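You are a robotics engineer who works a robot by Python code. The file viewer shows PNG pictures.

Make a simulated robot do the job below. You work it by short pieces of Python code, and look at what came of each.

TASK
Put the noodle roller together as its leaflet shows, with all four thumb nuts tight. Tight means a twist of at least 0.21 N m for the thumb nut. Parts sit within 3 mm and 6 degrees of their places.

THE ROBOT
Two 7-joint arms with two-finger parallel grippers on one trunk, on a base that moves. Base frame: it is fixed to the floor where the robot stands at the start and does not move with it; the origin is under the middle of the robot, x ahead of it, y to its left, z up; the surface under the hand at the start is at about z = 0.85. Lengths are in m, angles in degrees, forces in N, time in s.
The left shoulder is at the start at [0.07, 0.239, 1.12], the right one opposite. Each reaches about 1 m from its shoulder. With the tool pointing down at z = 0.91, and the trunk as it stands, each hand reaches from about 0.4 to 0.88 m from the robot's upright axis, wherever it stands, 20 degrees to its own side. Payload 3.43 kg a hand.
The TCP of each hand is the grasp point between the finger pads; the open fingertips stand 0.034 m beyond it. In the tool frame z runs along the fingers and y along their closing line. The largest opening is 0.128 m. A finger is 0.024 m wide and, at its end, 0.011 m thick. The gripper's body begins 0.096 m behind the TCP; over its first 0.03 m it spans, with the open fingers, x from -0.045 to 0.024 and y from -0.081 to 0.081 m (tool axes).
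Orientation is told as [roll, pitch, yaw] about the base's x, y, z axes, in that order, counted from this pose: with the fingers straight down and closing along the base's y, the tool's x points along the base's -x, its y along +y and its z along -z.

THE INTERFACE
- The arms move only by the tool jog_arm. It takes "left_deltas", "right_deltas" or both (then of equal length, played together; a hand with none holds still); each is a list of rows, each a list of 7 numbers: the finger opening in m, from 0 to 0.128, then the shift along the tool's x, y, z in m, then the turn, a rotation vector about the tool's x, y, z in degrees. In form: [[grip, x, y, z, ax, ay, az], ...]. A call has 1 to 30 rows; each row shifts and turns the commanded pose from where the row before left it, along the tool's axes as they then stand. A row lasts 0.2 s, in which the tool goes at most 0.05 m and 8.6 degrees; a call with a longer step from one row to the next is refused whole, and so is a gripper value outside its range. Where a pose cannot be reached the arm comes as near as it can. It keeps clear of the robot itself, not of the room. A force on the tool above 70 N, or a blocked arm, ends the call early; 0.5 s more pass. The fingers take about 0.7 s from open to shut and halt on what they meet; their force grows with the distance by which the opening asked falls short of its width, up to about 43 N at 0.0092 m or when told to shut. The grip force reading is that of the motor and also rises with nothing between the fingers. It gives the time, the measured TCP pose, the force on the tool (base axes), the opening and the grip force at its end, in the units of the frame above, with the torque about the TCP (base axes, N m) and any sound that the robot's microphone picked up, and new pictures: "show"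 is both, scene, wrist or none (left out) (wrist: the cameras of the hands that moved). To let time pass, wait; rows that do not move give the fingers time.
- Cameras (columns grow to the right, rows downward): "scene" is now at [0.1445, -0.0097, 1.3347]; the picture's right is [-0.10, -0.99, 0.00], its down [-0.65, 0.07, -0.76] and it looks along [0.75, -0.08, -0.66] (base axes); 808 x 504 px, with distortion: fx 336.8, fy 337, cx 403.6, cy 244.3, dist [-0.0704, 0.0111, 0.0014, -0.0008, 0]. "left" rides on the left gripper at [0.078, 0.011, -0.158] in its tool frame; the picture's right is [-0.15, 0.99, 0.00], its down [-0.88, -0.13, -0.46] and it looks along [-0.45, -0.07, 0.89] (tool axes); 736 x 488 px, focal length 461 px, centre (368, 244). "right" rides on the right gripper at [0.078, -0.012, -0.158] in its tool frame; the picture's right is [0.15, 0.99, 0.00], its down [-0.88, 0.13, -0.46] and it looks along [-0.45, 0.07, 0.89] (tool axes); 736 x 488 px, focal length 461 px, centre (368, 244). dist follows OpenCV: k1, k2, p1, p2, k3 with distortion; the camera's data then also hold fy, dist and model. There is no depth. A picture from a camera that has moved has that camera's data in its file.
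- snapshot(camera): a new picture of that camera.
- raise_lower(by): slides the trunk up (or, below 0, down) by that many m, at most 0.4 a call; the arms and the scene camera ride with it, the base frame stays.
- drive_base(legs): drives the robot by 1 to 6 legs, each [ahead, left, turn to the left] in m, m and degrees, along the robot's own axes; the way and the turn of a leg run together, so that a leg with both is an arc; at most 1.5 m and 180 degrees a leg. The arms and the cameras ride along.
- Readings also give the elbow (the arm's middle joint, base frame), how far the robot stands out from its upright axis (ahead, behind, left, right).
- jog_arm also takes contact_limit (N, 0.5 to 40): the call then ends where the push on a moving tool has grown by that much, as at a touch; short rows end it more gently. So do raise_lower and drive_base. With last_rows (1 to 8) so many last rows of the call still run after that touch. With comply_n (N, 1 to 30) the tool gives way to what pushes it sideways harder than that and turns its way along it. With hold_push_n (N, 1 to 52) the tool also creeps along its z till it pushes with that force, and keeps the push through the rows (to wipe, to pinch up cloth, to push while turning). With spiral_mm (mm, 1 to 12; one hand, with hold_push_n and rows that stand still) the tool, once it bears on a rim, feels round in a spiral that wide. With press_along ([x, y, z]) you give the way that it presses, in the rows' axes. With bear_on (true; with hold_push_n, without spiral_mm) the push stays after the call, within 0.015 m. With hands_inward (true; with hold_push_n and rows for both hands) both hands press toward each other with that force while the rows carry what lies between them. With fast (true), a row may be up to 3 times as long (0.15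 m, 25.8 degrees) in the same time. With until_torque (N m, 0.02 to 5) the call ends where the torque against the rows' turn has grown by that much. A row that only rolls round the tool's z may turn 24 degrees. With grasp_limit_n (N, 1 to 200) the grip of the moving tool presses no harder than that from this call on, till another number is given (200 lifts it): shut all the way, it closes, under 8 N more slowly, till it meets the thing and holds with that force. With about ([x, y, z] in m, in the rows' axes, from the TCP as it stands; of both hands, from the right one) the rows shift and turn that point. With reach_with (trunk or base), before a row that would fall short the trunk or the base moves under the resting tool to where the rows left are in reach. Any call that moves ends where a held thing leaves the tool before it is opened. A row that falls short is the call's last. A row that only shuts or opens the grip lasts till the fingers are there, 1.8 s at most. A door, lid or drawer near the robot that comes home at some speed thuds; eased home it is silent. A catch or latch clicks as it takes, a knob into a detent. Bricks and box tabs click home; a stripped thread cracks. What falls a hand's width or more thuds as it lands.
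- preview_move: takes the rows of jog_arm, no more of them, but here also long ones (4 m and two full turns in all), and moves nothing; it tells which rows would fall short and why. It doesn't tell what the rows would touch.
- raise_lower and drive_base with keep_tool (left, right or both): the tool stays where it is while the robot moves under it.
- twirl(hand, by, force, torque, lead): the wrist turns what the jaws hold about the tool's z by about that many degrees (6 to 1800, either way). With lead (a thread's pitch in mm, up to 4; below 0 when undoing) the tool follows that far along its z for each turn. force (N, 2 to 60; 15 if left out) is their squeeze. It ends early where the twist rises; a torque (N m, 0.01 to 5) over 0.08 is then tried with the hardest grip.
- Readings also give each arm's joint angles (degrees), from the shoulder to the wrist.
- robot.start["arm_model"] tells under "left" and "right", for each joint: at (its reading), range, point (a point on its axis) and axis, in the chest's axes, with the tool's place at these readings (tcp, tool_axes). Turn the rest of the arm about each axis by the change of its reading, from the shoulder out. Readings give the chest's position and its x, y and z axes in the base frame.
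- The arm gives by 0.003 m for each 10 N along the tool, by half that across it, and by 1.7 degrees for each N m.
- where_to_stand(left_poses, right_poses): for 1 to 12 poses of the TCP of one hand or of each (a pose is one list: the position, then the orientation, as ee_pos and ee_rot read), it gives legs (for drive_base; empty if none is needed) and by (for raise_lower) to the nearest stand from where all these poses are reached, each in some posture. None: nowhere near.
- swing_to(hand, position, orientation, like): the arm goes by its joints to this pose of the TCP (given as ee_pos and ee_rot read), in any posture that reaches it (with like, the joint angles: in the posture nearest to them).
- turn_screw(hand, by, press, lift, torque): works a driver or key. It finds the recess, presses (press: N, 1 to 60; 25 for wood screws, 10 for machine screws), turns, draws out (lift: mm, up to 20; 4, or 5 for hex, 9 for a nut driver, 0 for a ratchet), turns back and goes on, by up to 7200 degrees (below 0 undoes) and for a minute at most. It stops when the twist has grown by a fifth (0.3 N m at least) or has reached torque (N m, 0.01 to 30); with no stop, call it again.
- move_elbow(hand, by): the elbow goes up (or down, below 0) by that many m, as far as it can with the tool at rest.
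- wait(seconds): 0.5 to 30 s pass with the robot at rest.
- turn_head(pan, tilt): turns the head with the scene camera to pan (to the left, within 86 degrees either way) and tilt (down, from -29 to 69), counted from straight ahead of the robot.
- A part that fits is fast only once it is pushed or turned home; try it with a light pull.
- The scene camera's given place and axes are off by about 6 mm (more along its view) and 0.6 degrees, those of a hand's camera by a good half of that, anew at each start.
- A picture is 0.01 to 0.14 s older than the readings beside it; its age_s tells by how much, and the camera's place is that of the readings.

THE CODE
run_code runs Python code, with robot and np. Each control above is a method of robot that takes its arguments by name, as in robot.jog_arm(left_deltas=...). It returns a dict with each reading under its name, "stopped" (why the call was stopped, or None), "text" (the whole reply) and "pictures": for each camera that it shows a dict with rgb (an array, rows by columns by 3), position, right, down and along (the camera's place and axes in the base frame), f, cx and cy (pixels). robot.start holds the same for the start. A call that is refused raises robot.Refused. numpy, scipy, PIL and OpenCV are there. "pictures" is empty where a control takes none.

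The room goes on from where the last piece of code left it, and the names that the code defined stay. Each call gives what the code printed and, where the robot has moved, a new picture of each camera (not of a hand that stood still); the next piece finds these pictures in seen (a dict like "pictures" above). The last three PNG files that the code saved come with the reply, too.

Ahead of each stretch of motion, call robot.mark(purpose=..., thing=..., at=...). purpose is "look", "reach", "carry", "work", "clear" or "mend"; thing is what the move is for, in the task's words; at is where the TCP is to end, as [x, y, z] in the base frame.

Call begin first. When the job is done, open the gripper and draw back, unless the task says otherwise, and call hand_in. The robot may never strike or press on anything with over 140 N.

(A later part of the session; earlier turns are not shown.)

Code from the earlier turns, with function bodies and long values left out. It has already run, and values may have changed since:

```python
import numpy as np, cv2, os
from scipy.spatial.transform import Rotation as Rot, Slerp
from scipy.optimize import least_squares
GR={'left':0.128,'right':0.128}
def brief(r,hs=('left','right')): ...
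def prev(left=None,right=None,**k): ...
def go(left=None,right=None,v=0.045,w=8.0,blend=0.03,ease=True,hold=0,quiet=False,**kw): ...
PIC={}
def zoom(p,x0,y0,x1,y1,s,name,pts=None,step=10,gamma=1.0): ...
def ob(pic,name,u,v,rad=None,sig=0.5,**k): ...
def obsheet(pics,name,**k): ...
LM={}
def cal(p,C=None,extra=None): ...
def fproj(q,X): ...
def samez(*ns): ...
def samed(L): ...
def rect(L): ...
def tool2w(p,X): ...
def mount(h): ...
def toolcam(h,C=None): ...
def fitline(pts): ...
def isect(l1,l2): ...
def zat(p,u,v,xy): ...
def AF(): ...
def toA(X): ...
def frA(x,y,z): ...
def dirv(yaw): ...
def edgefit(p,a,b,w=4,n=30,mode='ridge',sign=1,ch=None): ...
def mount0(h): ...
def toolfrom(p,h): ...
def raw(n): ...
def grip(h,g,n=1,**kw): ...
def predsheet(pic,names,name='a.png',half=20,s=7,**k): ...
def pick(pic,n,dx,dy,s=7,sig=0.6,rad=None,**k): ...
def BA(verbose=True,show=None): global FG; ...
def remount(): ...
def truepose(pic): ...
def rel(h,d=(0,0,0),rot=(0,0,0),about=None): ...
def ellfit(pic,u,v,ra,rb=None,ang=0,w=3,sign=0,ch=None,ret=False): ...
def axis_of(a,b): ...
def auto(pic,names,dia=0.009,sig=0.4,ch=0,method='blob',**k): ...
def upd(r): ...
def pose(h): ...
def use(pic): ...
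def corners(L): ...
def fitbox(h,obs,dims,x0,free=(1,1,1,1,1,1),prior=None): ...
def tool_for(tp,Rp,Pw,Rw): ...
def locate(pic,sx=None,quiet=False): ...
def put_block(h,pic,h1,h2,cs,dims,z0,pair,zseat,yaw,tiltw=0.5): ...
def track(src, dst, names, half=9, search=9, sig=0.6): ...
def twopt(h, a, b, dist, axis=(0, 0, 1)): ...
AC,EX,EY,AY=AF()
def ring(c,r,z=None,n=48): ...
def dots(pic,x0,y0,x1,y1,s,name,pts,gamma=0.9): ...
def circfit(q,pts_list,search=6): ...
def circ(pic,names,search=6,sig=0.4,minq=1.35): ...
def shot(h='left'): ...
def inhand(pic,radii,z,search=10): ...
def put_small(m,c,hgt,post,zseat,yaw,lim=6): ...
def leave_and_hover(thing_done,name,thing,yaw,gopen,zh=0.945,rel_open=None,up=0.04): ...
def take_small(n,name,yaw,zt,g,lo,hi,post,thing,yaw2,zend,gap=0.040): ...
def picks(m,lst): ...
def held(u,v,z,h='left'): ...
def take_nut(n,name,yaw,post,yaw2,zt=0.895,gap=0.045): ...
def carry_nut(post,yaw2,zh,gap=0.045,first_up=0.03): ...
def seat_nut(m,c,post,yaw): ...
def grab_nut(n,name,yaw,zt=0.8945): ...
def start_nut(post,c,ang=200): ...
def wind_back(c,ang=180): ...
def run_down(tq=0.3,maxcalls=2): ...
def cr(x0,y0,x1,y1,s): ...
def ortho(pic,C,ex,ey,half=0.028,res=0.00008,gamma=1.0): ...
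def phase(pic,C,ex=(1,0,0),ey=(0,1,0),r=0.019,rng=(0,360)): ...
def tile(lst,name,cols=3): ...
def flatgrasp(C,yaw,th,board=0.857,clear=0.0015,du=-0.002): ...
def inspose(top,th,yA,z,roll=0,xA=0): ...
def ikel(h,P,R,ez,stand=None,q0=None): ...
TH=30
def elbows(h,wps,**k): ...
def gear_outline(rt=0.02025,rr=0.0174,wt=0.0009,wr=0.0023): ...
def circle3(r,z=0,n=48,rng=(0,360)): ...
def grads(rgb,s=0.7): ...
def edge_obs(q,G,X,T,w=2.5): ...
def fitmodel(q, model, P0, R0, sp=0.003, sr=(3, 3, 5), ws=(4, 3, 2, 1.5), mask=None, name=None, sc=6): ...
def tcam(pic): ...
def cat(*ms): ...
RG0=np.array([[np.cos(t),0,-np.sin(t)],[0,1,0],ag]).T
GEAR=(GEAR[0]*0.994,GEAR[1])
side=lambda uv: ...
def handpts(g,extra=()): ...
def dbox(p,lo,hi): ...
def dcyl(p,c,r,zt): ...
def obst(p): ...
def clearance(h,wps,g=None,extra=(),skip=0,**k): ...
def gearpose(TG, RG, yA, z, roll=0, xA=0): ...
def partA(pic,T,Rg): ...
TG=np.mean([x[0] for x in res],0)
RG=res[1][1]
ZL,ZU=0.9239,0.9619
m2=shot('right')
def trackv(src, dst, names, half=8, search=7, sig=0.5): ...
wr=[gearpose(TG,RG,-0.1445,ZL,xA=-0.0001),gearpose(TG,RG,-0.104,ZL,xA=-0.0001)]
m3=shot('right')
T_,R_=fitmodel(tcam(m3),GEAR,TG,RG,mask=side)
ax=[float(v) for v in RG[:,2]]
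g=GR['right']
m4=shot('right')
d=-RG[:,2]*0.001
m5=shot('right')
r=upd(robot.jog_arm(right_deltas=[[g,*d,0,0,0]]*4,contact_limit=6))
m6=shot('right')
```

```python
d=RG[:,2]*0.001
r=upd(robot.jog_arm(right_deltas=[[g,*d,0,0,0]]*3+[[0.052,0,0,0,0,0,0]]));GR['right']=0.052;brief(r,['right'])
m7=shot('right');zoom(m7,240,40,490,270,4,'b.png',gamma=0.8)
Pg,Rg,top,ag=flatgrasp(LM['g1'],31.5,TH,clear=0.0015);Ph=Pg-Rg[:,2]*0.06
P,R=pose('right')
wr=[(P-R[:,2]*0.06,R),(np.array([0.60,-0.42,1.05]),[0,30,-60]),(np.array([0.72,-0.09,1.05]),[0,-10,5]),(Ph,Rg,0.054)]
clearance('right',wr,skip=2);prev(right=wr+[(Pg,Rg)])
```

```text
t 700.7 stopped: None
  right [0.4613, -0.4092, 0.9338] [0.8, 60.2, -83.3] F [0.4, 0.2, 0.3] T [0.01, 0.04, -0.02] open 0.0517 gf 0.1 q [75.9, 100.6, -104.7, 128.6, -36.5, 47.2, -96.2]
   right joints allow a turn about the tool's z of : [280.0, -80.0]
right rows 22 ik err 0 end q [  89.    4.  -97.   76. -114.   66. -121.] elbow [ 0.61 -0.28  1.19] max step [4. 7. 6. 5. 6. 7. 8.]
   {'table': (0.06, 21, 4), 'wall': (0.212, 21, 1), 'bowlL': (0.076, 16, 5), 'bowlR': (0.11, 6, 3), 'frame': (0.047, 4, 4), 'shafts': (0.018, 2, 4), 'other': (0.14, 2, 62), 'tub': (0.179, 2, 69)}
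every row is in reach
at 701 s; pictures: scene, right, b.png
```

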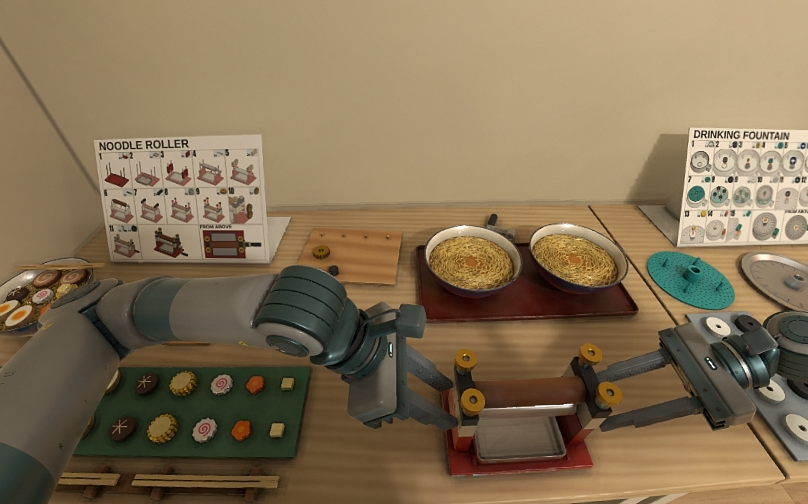

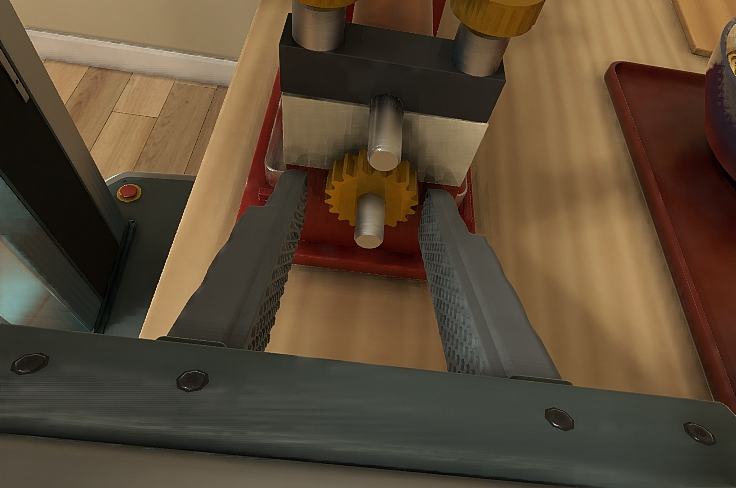

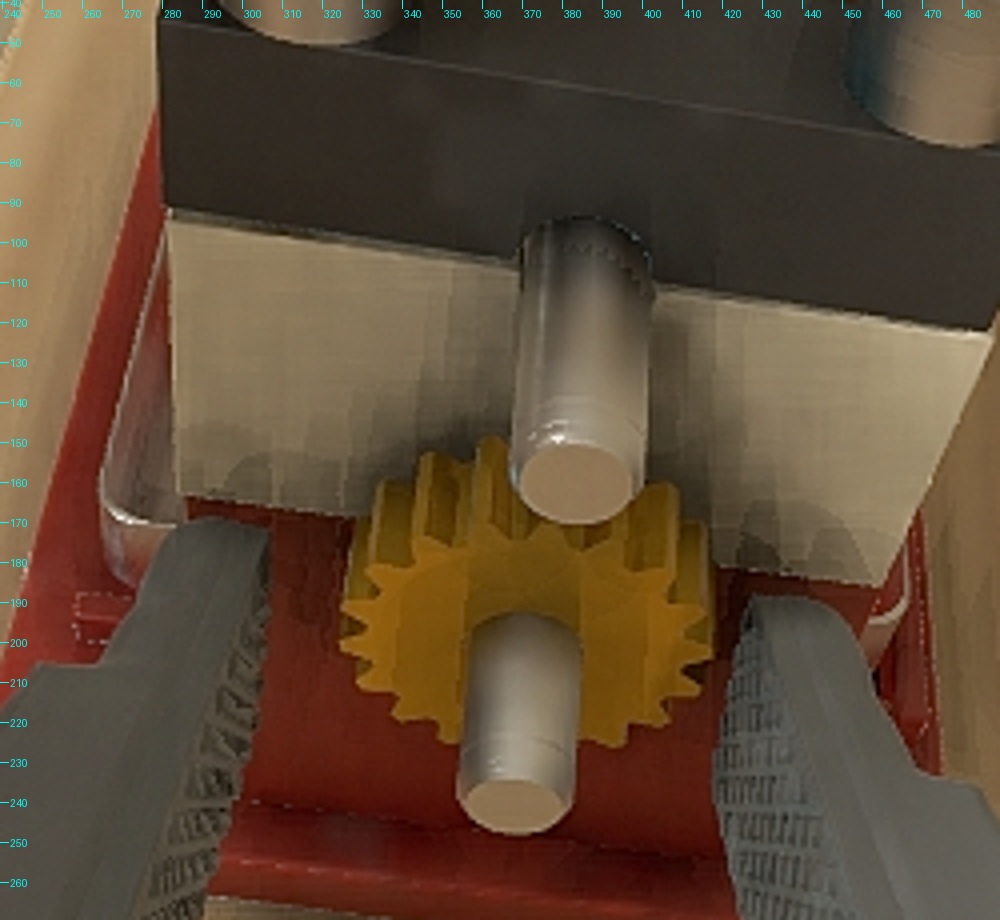

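```python
print(trackv(m3,m7,['cNb','cFt','kNR'],search=9))
robot.mark(purpose='reach',thing='gear',at=list(Pg))
r=go(right=wr);print(r['right_elbow'])
n=shot('right');print(n,circ(n,['g1','cap']));locate(n)
predsheet(n,['g1','cap'],'b.png',half=50,s=4,cols=3,gamma=0.9)
```

```text
{'cNb': ([2.0, -5.8], 0.83), 'cFt': ([3.0, -5.8], 0.97), 'kNR': ([-9.0, -6.8], 0.59)}
t 706.7 stopped: None
  right [0.7824, 0.1104, 0.9446] [-0.2, -29.9, 31.9] F [0.4, 0.1, -0.6] T [0.01, -0.03, -0.01] open 0.0536 gf 0.0 q [88.6, 4.8, -94.2, 78.4, -116.5, 68.6, -120.5]
   right joints allow a turn about the tool's z of : [320.0, -50.0]
[0.6184, -0.2819, 1.1825]
r79 {'g1': ([4.0, 1.2], 3.33), 'cap': ([4.3, 3.2], 2.04)}
r79 extra [-0.6 -0.5 -0.8] [ 0.07 -0.34 -0.04] {'g1': 0.5, 'cap': 0.4}
at 707 s; pictures: scene, right, b.png
```

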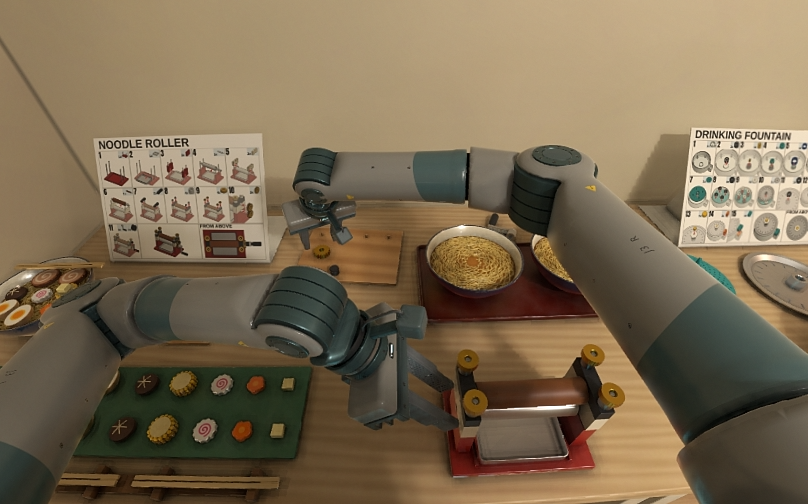

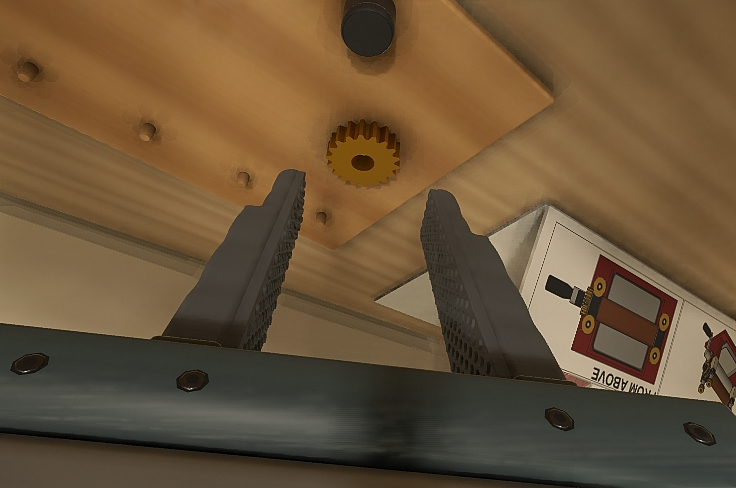

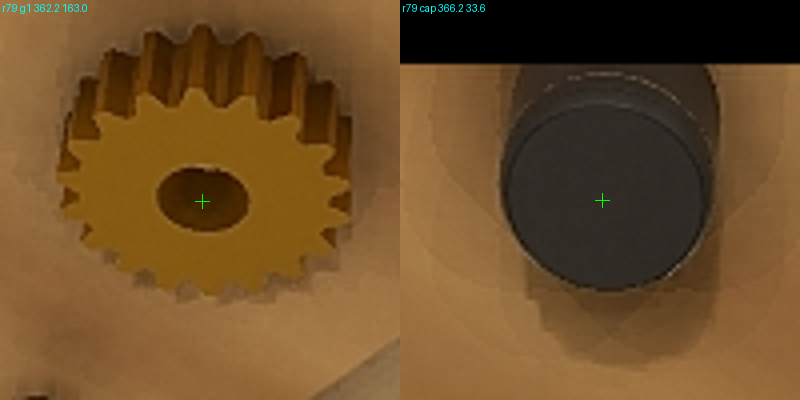

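```python
use(n)
r=go(right=[(Pg,Rg,0.054)],v=0.02)
k=shot('right')
RG1=RG0@Rot.from_euler('z',10,degrees=True).as_matrix()
T_,R_=fitmodel(tcam(k),GEAR,np.array([4.3,0,27.5])*1e-3,RG1,ws=(6,4,3,2,1.5),name='a.png')
if abs(T_[1])<0.003 and abs(T_[2]-0.027)<0.003:
    r=upd(robot.jog_arm(right_deltas=[[0.046,0,0,0,0,0,0],[0.024,0,0,0,0,0,0],[0.024,0,0,0,0,0,0]]));GR['right']=0.024;brief(r,['right'])
    k2=shot('right');TG2,RG2=fitmodel(tcam(k2),GEAR,T_*[1,0,1],R_,mask=side,name='b.png')
```

```text
seen pose [0.7821 0.11   0.945 ] [ -0.42 -29.94  31.76]
t 708.0 stopped: None
  right [0.8111, 0.1248, 0.8957] [0.4, -30.2, 31.6] F [0.4, 0.5, 0.6] T [0.04, -0.02, -0.03] open 0.0536 gf 0.1 q [84.4, 1.3, -95.6, 67.9, -117.3, 62.9, -125.7]
   right joints allow a turn about the tool's z of : [330.0, -50.0]
fit [ 6.82 -0.2  26.11] dR [ 0.32 -0.03  0.43] med 0.1 n 210 / 210 sd [0.15 0.04 0.4 ] [0.17 0.17 0.14]
t 709.2 stopped: None
  right [0.8114, 0.1253, 0.8953] [0.3, -30.0, 31.7] F [0.5, 0.1, 1.4] T [0.0, -0.02, -0.04] open 0.0346 gf 42.5 q [84.4, 1.2, -95.6, 67.6, -117.2, 62.9, -125.8]
   left_mean force : [-0.16, 0.11, 0.14]
   right_mean force : [0.03, -0.53, 0.07]
   right joints allow a turn about the tool's z of : [330.0, -50.0]
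fit [ 7.12 -0.32 24.47] dR [-0.04  0.26  0.08] med 0.09 n 146 / 210 sd [0.27 0.05 0.71] [0.27 0.23 0.15]
at 709 s; pictures: scene, right, a.png, b.png
```

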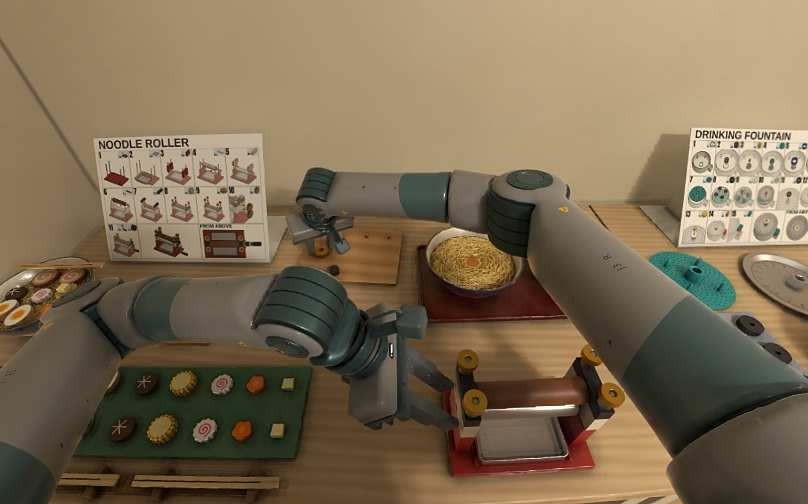

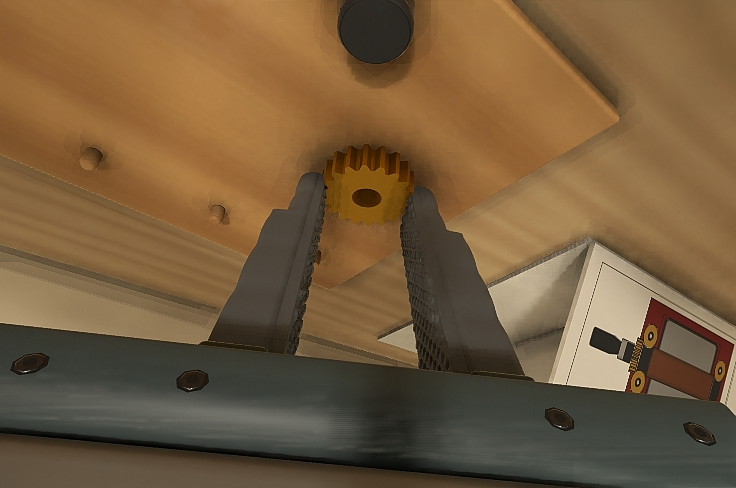

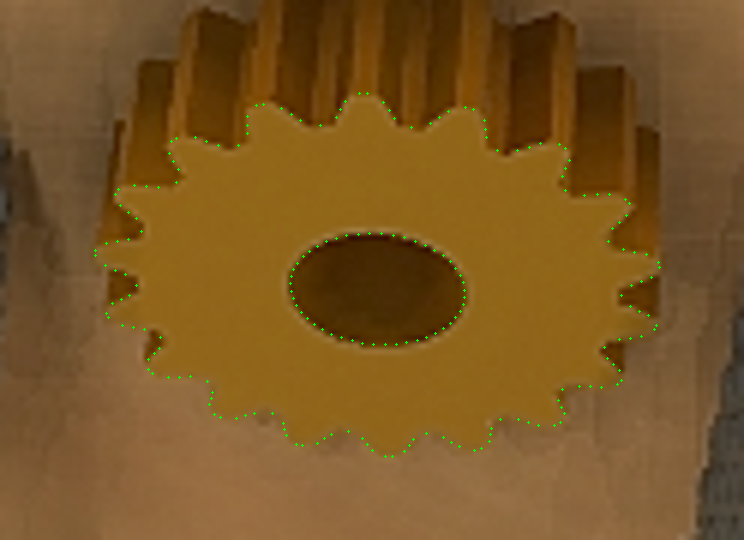

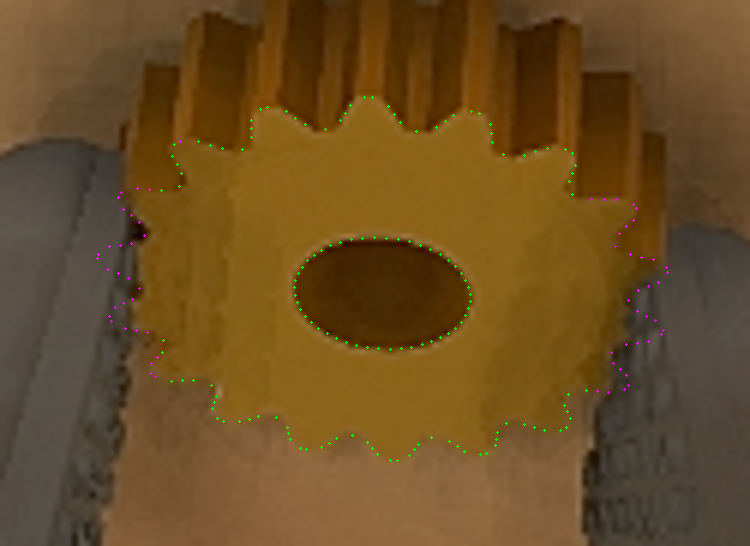

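```python
Z10=Rot.from_euler('z',-10,degrees=True).as_matrix()
TG2=np.array([6.95,-0.3,25.0])*1e-3
P,R=pose('right');Pp,Rp=gearpose(TG2,RG2@Z10,-0.158,ZU)
wr=[(P+[0,0,0.06],R),(np.array([0.72,-0.09,1.05]),[0,-5,0]),(np.array([0.60,-0.42,1.05]),[0,30,-60]),(Pp-EY*0.035+[0,0,0.008],Rp),(Pp,Rp)]
clearance('right',wr,skip=1,extra=[[*(TG2+RG2[:,2]*0.006),0.021]])
robot.mark(purpose='carry',thing='gear',at=list(gearpose(TG2,RG2@Z10,-0.110,ZU)[0]))
r=go(right=wr);print(r['right_elbow'])
m=shot('right');print(m)
print(trackv('r73',m,['cNb','cFb','cFt','kNR','kFR','tU']));locate(m)
T_,R_=fitmodel(tcam(m),GEAR,TG2,RG2,mask=side);partA(m,T_,R_)
zoom(m,230,40,490,290,5,'a.png',gamma=0.8,pts=fproj(cal(m),np.array([LM[n] for n in['cNb','cFb','cFt','cNt','kNR','kFR','tU','tL']])))
```

```text
right rows 23 ik err 0 end q [  82.  105. -103.  123.  -35.   59.  -95.] elbow [ 0.2 -0.8  1.2] max step [3. 7. 6. 5. 6. 6. 7.]
   {'table': (0.052, 1, 70), 'wall': (0.197, 1, 32), 'bowlL': (0.072, 8, 70), 'bowlR': (0.115, 15, 3), 'frame': (0.035, 22, 70), 'shafts': (-0.001, 22, 70), 'other': (0.104, 21, 62), 'tub': (0.129, 21, 69)}
t 715.2 stopped: None
  right [0.4669, -0.4557, 0.9683] [1.1, 59.7, -83.4] F [0.2, -0.6, 0.1] T [-0.04, 0.02, 0.01] open 0.0346 gf 43.3 q [75.7, 105.2, -99.2, 124.4, -33.6, 56.8, -97.3]
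   right joints allow a turn about the tool's z of : [360.0, -80.0]
[0.2046, -0.7976, 1.2163]
r82
{'cNb': ([3.0, -2.0], 0.94), 'cFb': ([2.8, -1.8], 0.94), 'cFt': ([2.8, -1.8], 0.98), 'kNR': ([3.8, -1.8], 0.95), 'kFR': ([1.5, 7.0], 0.34)}
r82 extra [-0.2  0.3 -0.4] [-0.16 -0.31 -0.03] {'cNb': 0.3, 'cFb': 0.1, 'cFt': 0.2, 'kNR': 0.6}
fit [ 7.13 -0.31 24.65] dR [-0.17  0.09 -0.21] med 0.1 n 144 / 210 sd [0.3  0.06 0.78] [0.26 0.24 0.14]
outer face centre (A) [  -1.5 -158.   961.1] axis off (deg) x,z [ 0.34 -0.05] roll 10.0
at 715 s; pictures: scene, right, a.png
```

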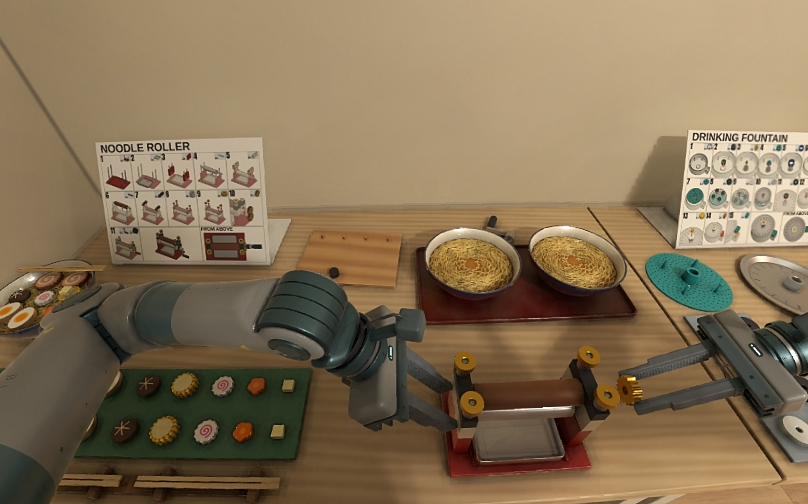

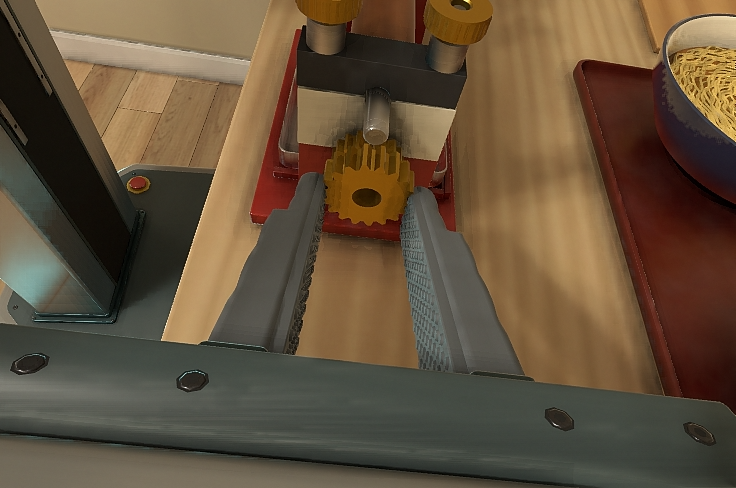

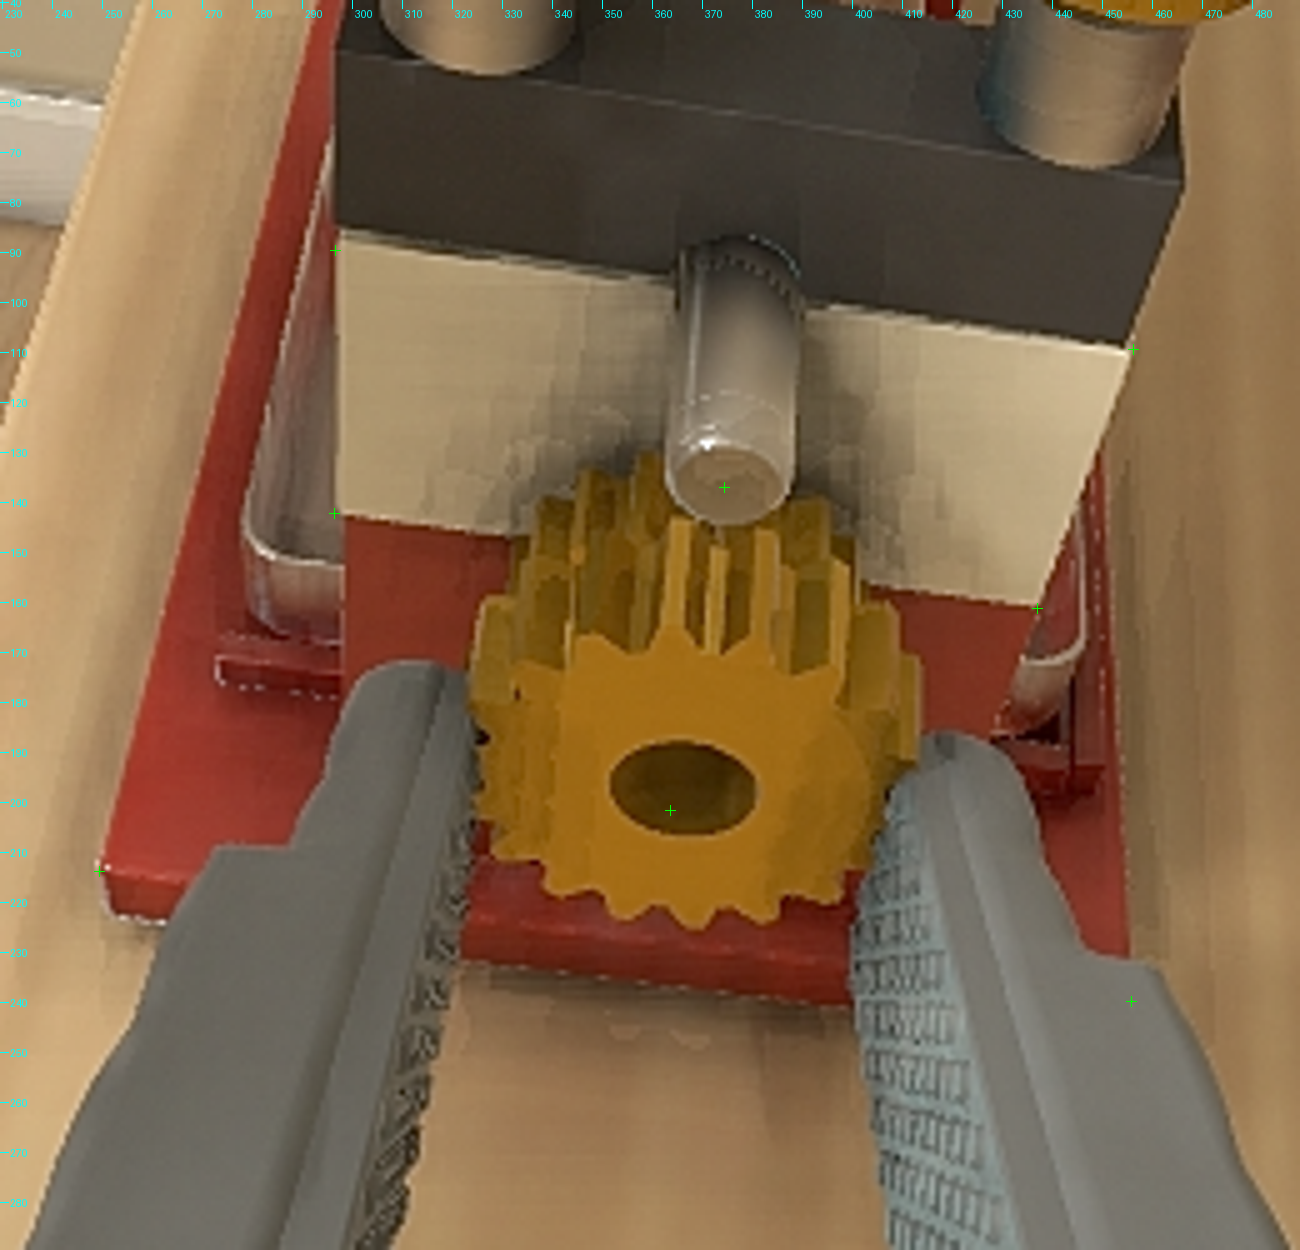

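```python
TG2=(TG2+T_)/2;RG2=R_;RGZ=RG2@Z10
use(m)
r=go(right=[gearpose(TG2,RGZ,-0.148,ZU,xA=0.0002),gearpose(TG2,RGZ,-0.139,ZU,xA=0.0002)],v=0.008)
m2=shot('right');print(trackv(m,m2,['cNb','cFb','cFt','kNR']));locate(m2)
c,a_=partA(m2,TG2,RG2)
if np.hypot(c[0],c[2]-ZU)<0.0018:
    use(m2)
    robot.mark(purpose='work',thing='gear',at=list(gearpose(TG2,RGZ,-0.110,ZU)[0]))
    r=go(right=[gearpose(TG2,RGZ,-0.1355,ZU),gearpose(TG2,RGZ,-0.105,ZU)],v=0.004,contact_limit=8,ease=False,blend=0.001)
    m3=shot('right');print(trackv(m2,m3,['cNb','cFb','cFt','kNR'],search=9));locate(m3);partA(m3,TG2,RG2)
    zoom(m3,240,60,490,300,5,'a.png',gamma=0.8,pts=fproj(cal(m3),np.array([LM[n] for n in['cNb','cFb','cFt','cNt','kNR','kFR','tU','tL']])))
```

```text
seen pose [ 0.4677 -0.4567  0.9674] [  0.63  59.6  -83.61]
t 716.5 stopped: None
  right [0.4655, -0.4365, 0.9696] [0.9, 59.7, -83.1] F [0.2, 0.3, -0.2] T [-0.05, 0.02, -0.03] open 0.0346 gf 43.3 q [75.2, 103.8, -98.6, 126.6, -34.6, 54.2, -95.2]
   right joints allow a turn about the tool's z of : [360.0, -80.0]
{'cNb': ([2.5, -2.5], 0.83), 'cFb': ([2.0, -2.5], 0.77), 'cFt': ([1.8, -2.5], 0.97), 'kNR': ([3.5, -2.5], 0.96)}
r83 extra [-0.   0.4 -0.7] [-0.22 -0.28  0.04] {'cFt': 0.5, 'kNR': 0.7}
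outer face centre (A) [  -0.4 -139.2  961.8] axis off (deg) x,z [ 0.05 -0.18] roll 10.0
seen pose [ 0.4668 -0.438   0.9684] [  0.58  59.47 -83.36]
t 719.0 stopped: stopped in row 9 (right hand): the force on the tool changed by as much as was asked; the commanded pose now lies on the row's line, as far along as the tool got
  right [0.4633, -0.4071, 0.969] [1.1, 60.2, -82.9] F [-0.7, -1.0, 0.2] T [-0.03, -0.04, 0.06] open 0.0346 gf 43.0 q [74.2, 101.7, -98.2, 130.0, -35.9, 49.4, -92.3]
   right joints allow a turn about the tool's z of : [360.0, -80.0]
   stopped in row 9 (right hand) : the force on the tool changed by as much as was asked; the commanded pose now lies on the row's line, as far along as the tool got
{'cFt': ([2.5, -1.8], 0.94), 'kNR': ([3.0, -2.5], 0.9)}
r84 extra [-0.3  0.2 -0.4] [-0.19 -0.25 -0.09] {'cFt': 0.2, 'kNR': 0.4}
outer face centre (A) [   0.3 -109.7  962.9] axis off (deg) x,z [-0.23  0.41] roll 9.9
at 719 s; pictures: scene, right, a.png
```

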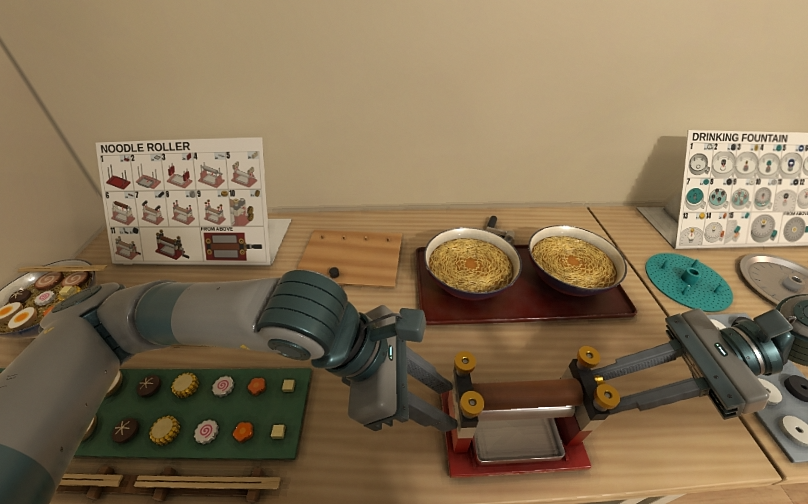

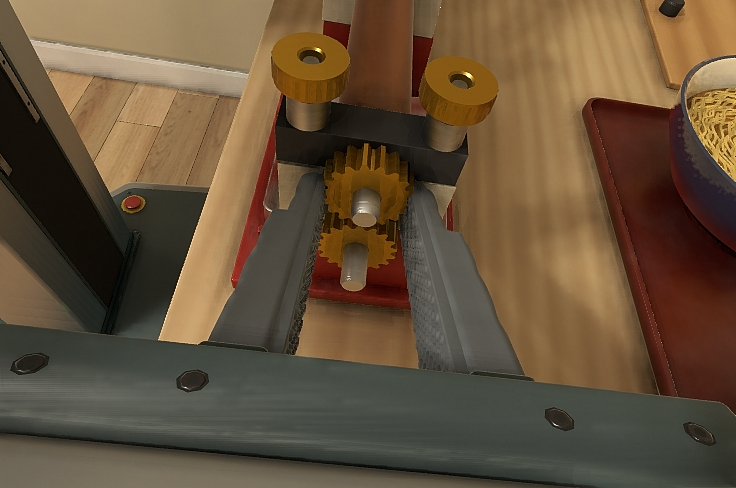

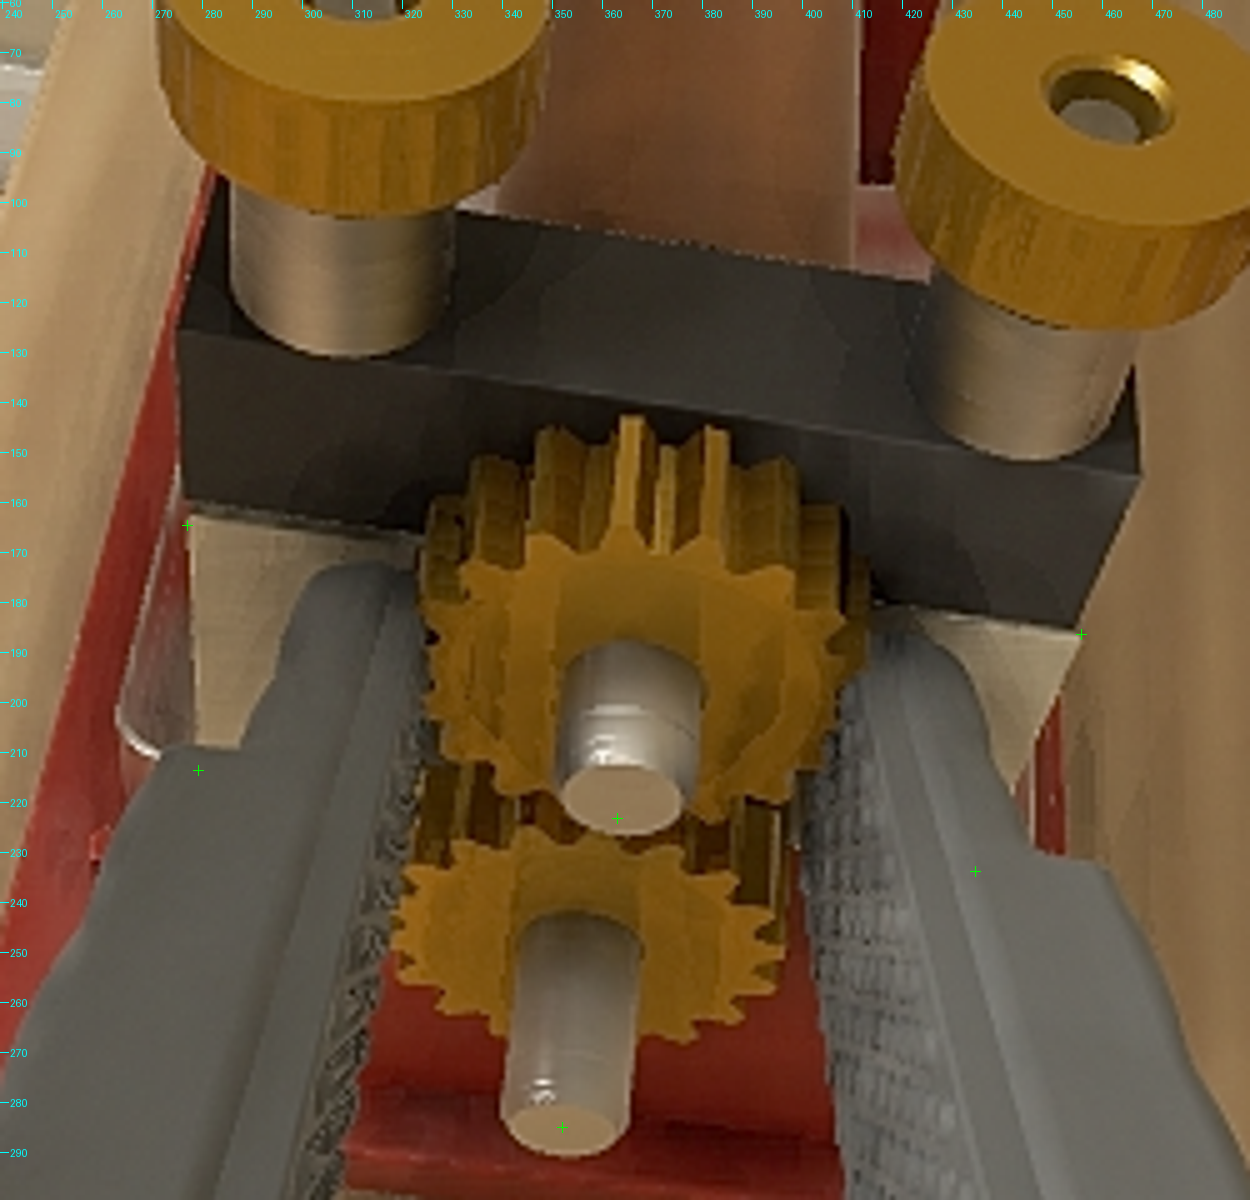

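```python
P,R=pose('right')
robot.mark(purpose='clear',thing='gear',at=list(P-R[:,2]*0.06))
r=upd(robot.jog_arm(right_deltas=[[0.052,0,0,0,0,0,0]]));GR['right']=0.052
m7=shot('right');zoom(m7,240,60,490,300,5,'a.png',gamma=0.8)
Pg,Rg,top,ag=flatgrasp(LM['cap'],32,TH,clear=0.0015,du=-0.001);Ph=Pg-Rg[:,2]*0.05;print(top)
P,R=pose('right')
wr=[(P-R[:,2]*0.06,R,0.052),(np.array([0.60,-0.42,1.06]),[0,30,-60],0.046),(np.array([0.69,-0.11,1.05]),[0,-10,5],0.036),(Ph,Rg,0.036)]
clearance('right',wr,skip=2)
robot.mark(purpose='reach',thing='end cap',at=list(Pg))
r=go(right=wr);print(r['right_elbow'])
n=shot('right');print(n,circ(n,['cap']));locate(n)
predsheet(n,['cap'],'b.png',half=40,s=9,cols=1,gamma=0.7)
```

```text
[0.0043 0.     0.0226]
right rows 22 ik err 0 end q [  88.   11.  -97.   94. -120.   71. -111.] elbow [ 0.62 -0.33  1.18] max step [4. 7. 6. 4. 7. 7. 7.]
   {'table': (0.052, 21, 4), 'wall': (0.274, 21, 1), 'bowlL': (0.069, 17, 5), 'bowlR': (0.119, 6, 3), 'frame': (0.043, 2, 6), 'shafts': (0.032, 2, 0), 'other': (0.161, 2, 62), 'tub': (0.197, 2, 64)}
t 725.2 stopped: None
  right [0.7267, 0.0651, 0.9384] [-0.1, -30.1, 31.8] F [-0.3, -0.3, 0.0] T [0.01, 0.0, 0.06] open 0.0371 gf 0.1 q [86.0, 11.6, -92.9, 95.6, -122.5, 74.6, -111.1]
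   right joints allow a turn about the tool's z of : [320.0, -70.0]
[0.6204, -0.3354, 1.1667]
r86 {'cap': ([2.8, 0.7], 2.22)}
r86 extra [-0.4 -0.1 -0. ] [ 0.06 -0.22 -0.03] {'cap': 0.1}
at 725 s; pictures: scene, right, a.png, b.png
```

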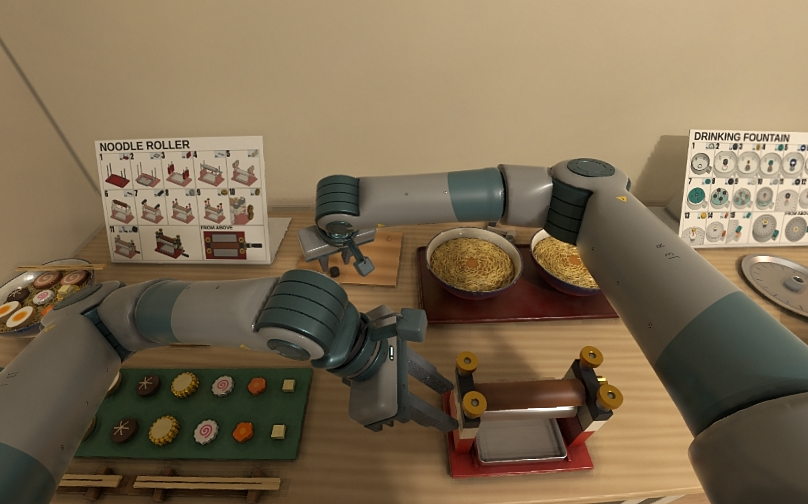

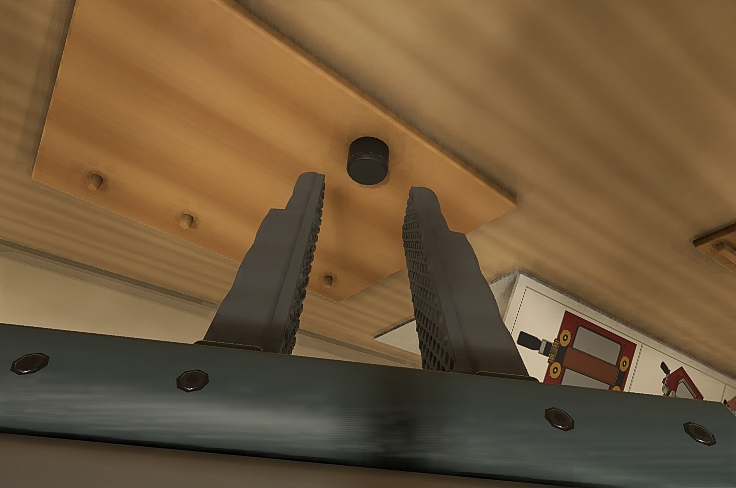

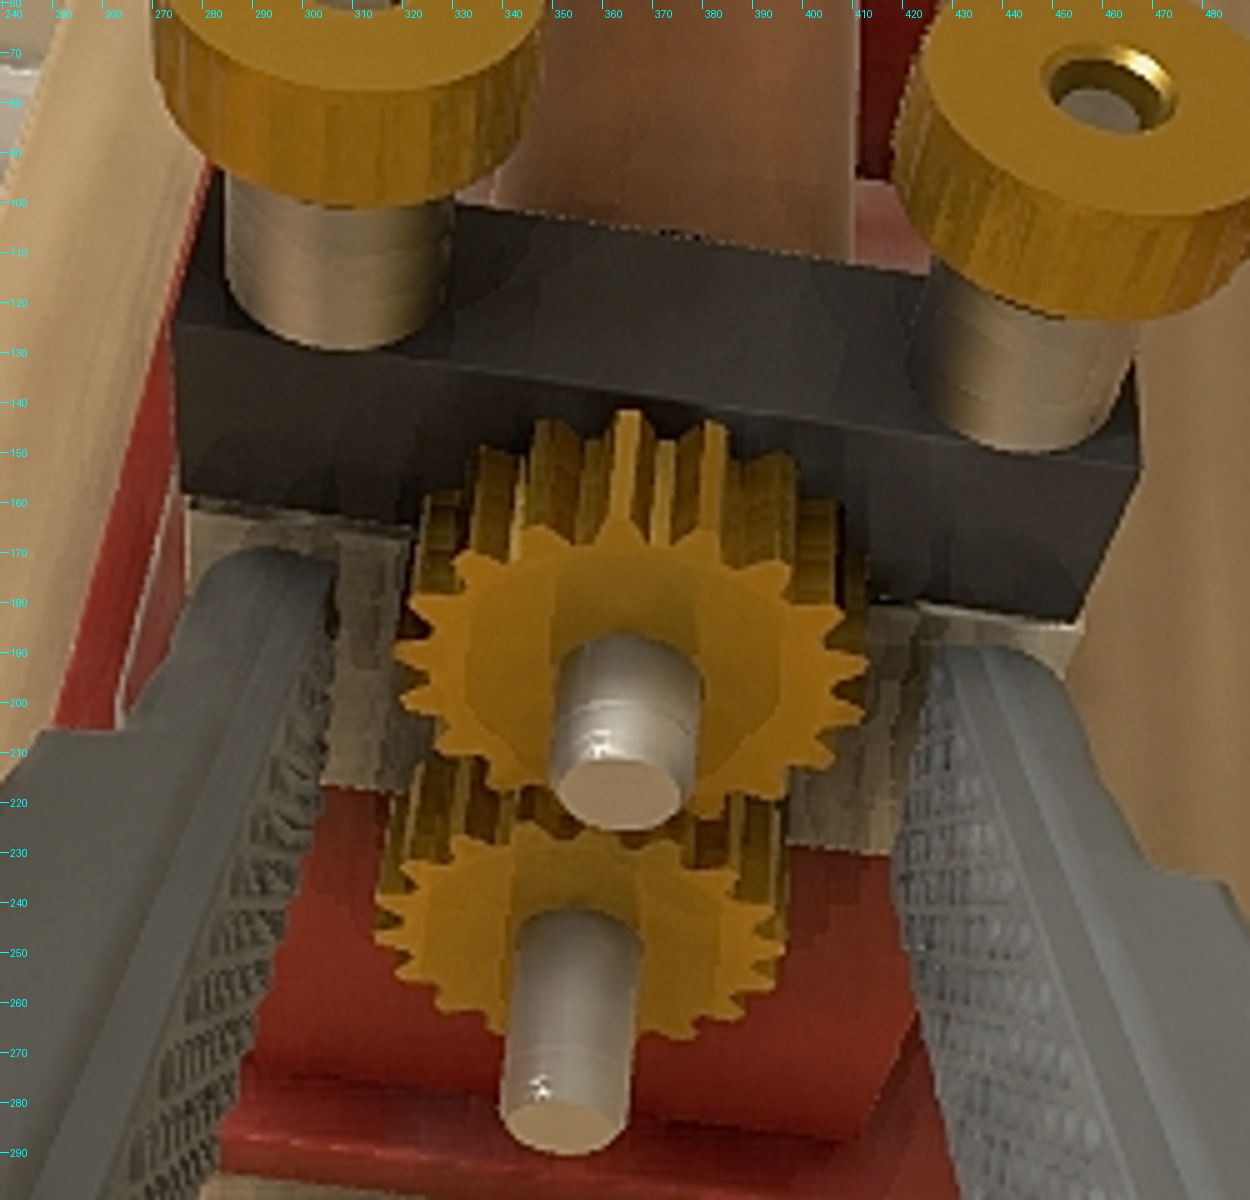

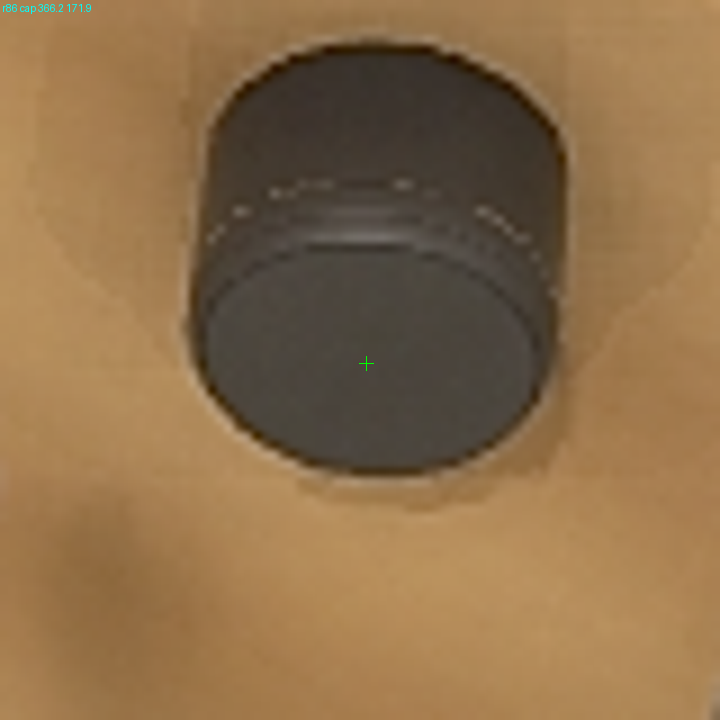

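```python
def cylsil(o,r,z0,z1,n=8):
    # outline lines of a cylinder along z seen from o (part frame)
    d=np.hypot(o[0],o[1]);b=np.arctan2(o[1],o[0]);X=[]
    for s in(-1,1):
        t=b+s*np.arccos(r/d);X+=[[r*np.cos(t),r*np.sin(t),z] for z in np.linspace(z0,z1,n)]
    X=np.array(X);return X,np.tile([0,0,1.],(len(X),1))
def capmodel(q,P,R,rt=0.009,rb=0.010,h=0.0146):
    o=R.T@(q['position']-P);b=np.degrees(np.arctan2(o[1],o[0]))
    return cat(circle3(rt,0,48),circle3(rb,h,24,(b-70,b+75)),cylsil(o,rb,0.003,h-0.001))
FL_=np.diag([1.,-1,-1])
pics=['r68','r69','r79','r86','l51','l23','l36','l34']
pics=[p for p in pics if 30<fproj(cal(p),LM['cap'])[0][0]<706 and 30<fproj(cal(p),LM['cap'])[0][1]<340];print(pics)
par=np.array([0.009,0.010,0.0146]);offs={p:np.zeros(2) for p in pics};Gs={p:grads(PIC[p]['rgb']) for p in pics}
for w in(4,3,2,1.5):
    ob_={}
    for p in pics:
        q=cal(p);X,T=capmodel(q,LM['cap'],FL_,*par);Pc=LM['cap']+np.r_[offs[p],0];ob_[p]=edge_obs(q,Gs[p],Pc+X@FL_.T,T@FL_.T,w)
    def f(x):
        out=[]
        for i,p in enumerate(pics):
            q=cal(p);X,T=capmodel(q,LM['cap'],FL_,*x[:3]);o,nr,wt=ob_[p];out.append(((fproj(q,LM['cap']+np.r_[x[3+2*i:5+2*i],0]+X@FL_.T)-o)*nr).sum(1)*wt/0.4)
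        return np.concatenate(out)
    s=least_squares(f,np.r_[par,np.concatenate([offs[p] for p in pics])],loss='cauchy',x_scale=1e-3);par=s.x[:3];offs={p:s.x[3+2*i:5+2*i] for i,p in enumerate(pics)}
print(par*1e3,{p:(v*1e3).round(1) for p,v in offs.items()},np.median(np.abs(s.fun))*0.4)
CAPPAR=par
fitmodel(cal(n),capmodel(cal(n),LM['cap'],FL_,*par),LM['cap'],FL_,sr=(.1,.1,.1),name='a.png',sc=10)
```

```text
['r68', 'r69', 'r79', 'r86', 'l51', 'l23', 'l36', 'l34']
[10.0232 10.7768 15.0962] {'r68': array([ 0.1, -0.1]), 'r69': array([ 0.1, -0.1]), 'r79': array([-0. ,  0.3]), 'r86': array([-0.1,  0.1]), 'l51': array([ 0. , -0.1]), 'l23': array([0.4, 0.2]), 'l36': array([0.5, 0.2]), 'l34': array([0.2, 0.2])} 0.10610811897415898
fit [754.41  81.96 872.85] dR [-0.01 -0.01 -0.  ] med 0.1 n 84 / 88 sd [0.41 0.29 0.48] [0.1 0.1 0.1]
at 725 s; pictures: a.png
```

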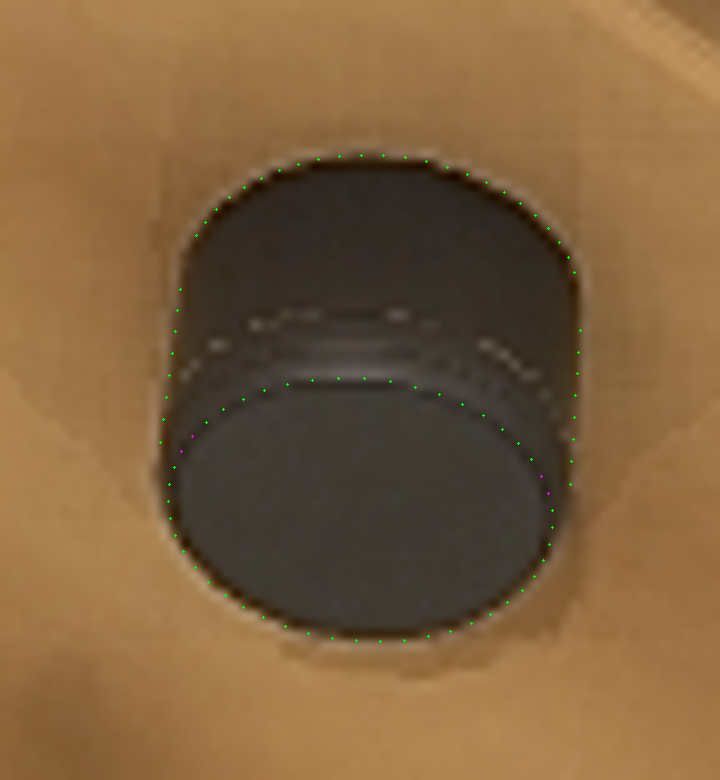

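```python
use(n);print(LM['cap'])
r=go(right=[(Pg+[0,0,0.0003],Rg,0.036)],v=0.02)
k=shot('right');q=tcam(k);P,R=pose('right')
Tc=R.T@(LM['cap']-P);print('from readings',Tc*1e3)
RC=np.array([R.T@dirv(32+180),R.T@dirv(32+90),R.T@[0,0,-1.]]).T
T_,R_=fitmodel(q,capmodel(q,Tc,RC,*CAPPAR),Tc,RC,sr=(.3,.3,.1),sp=0.0015,ws=(6,4,3,2,1.5),name='a.png',sc=8)
if abs(T_[1])<0.003 and np.linalg.norm(T_-top)<0.0045:
    r=upd(robot.jog_arm(right_deltas=[[0.030,0,0,0,0,0,0],[0.009,0,0,0,0,0,0],[0.009,0,0,0,0,0,0]]));GR['right']=0.009;brief(r,['right'])
    k2=shot('right');q=tcam(k2);capside=lambda uv:(np.abs(uv[:,0]-366)<19)*1.0
    TC,RC2=fitmodel(q,capmodel(q,T_*[1,0,1],R_,*CAPPAR),T_*[1,0,1],R_,sr=(.3,1,.1),sp=0.0007,mask=capside,name='b.png',sc=8)
```

```text
seen pose [0.7258 0.0642 0.9369] [ -0.36 -30.02  31.77]
[0.7551 0.0822 0.8722]
t 726.5 stopped: None
  right [0.751, 0.0791, 0.8942] [-0.2, -29.9, 32.3] F [-1.2, 0.8, -0.1] T [0.05, -0.01, 0.0] open 0.0367 gf 0.0 q [82.7, 9.5, -94.7, 88.1, -124.5, 69.6, -114.8]
   right joints allow a turn about the tool's z of : [320.0, -70.0]
from readings [ 6.5115  0.5509 21.5906]
fit [ 4.47  1.43 21.21] dR [-0.08  0.05 -0.  ] med 0.09 n 85 / 88 sd [0.15 0.06 0.42] [0.29 0.24 0.1 ]
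t 727.4 stopped: None
  right [0.751, 0.0796, 0.8942] [-0.2, -29.9, 32.3] F [0.6, 0.6, 1.1] T [0.03, -0.02, 0.0] open 0.021 gf 43.4 q [82.7, 9.4, -94.7, 88.0, -124.4, 69.6, -114.9]
   left_mean force : [0.16, -0.26, 0.25]
   right_mean force : [-0.07, -0.34, 0.5]
   right joints allow a turn about the tool's z of : [320.0, -70.0]
fit [ 3.94 -0.35 20.54] dR [-0.16 -0.28 -0.  ] med 0.1 n 44 / 88 sd [0.21 0.11 0.57] [0.38 0.39 0.1 ]
at 727 s; pictures: scene, right, a.png, b.png
```

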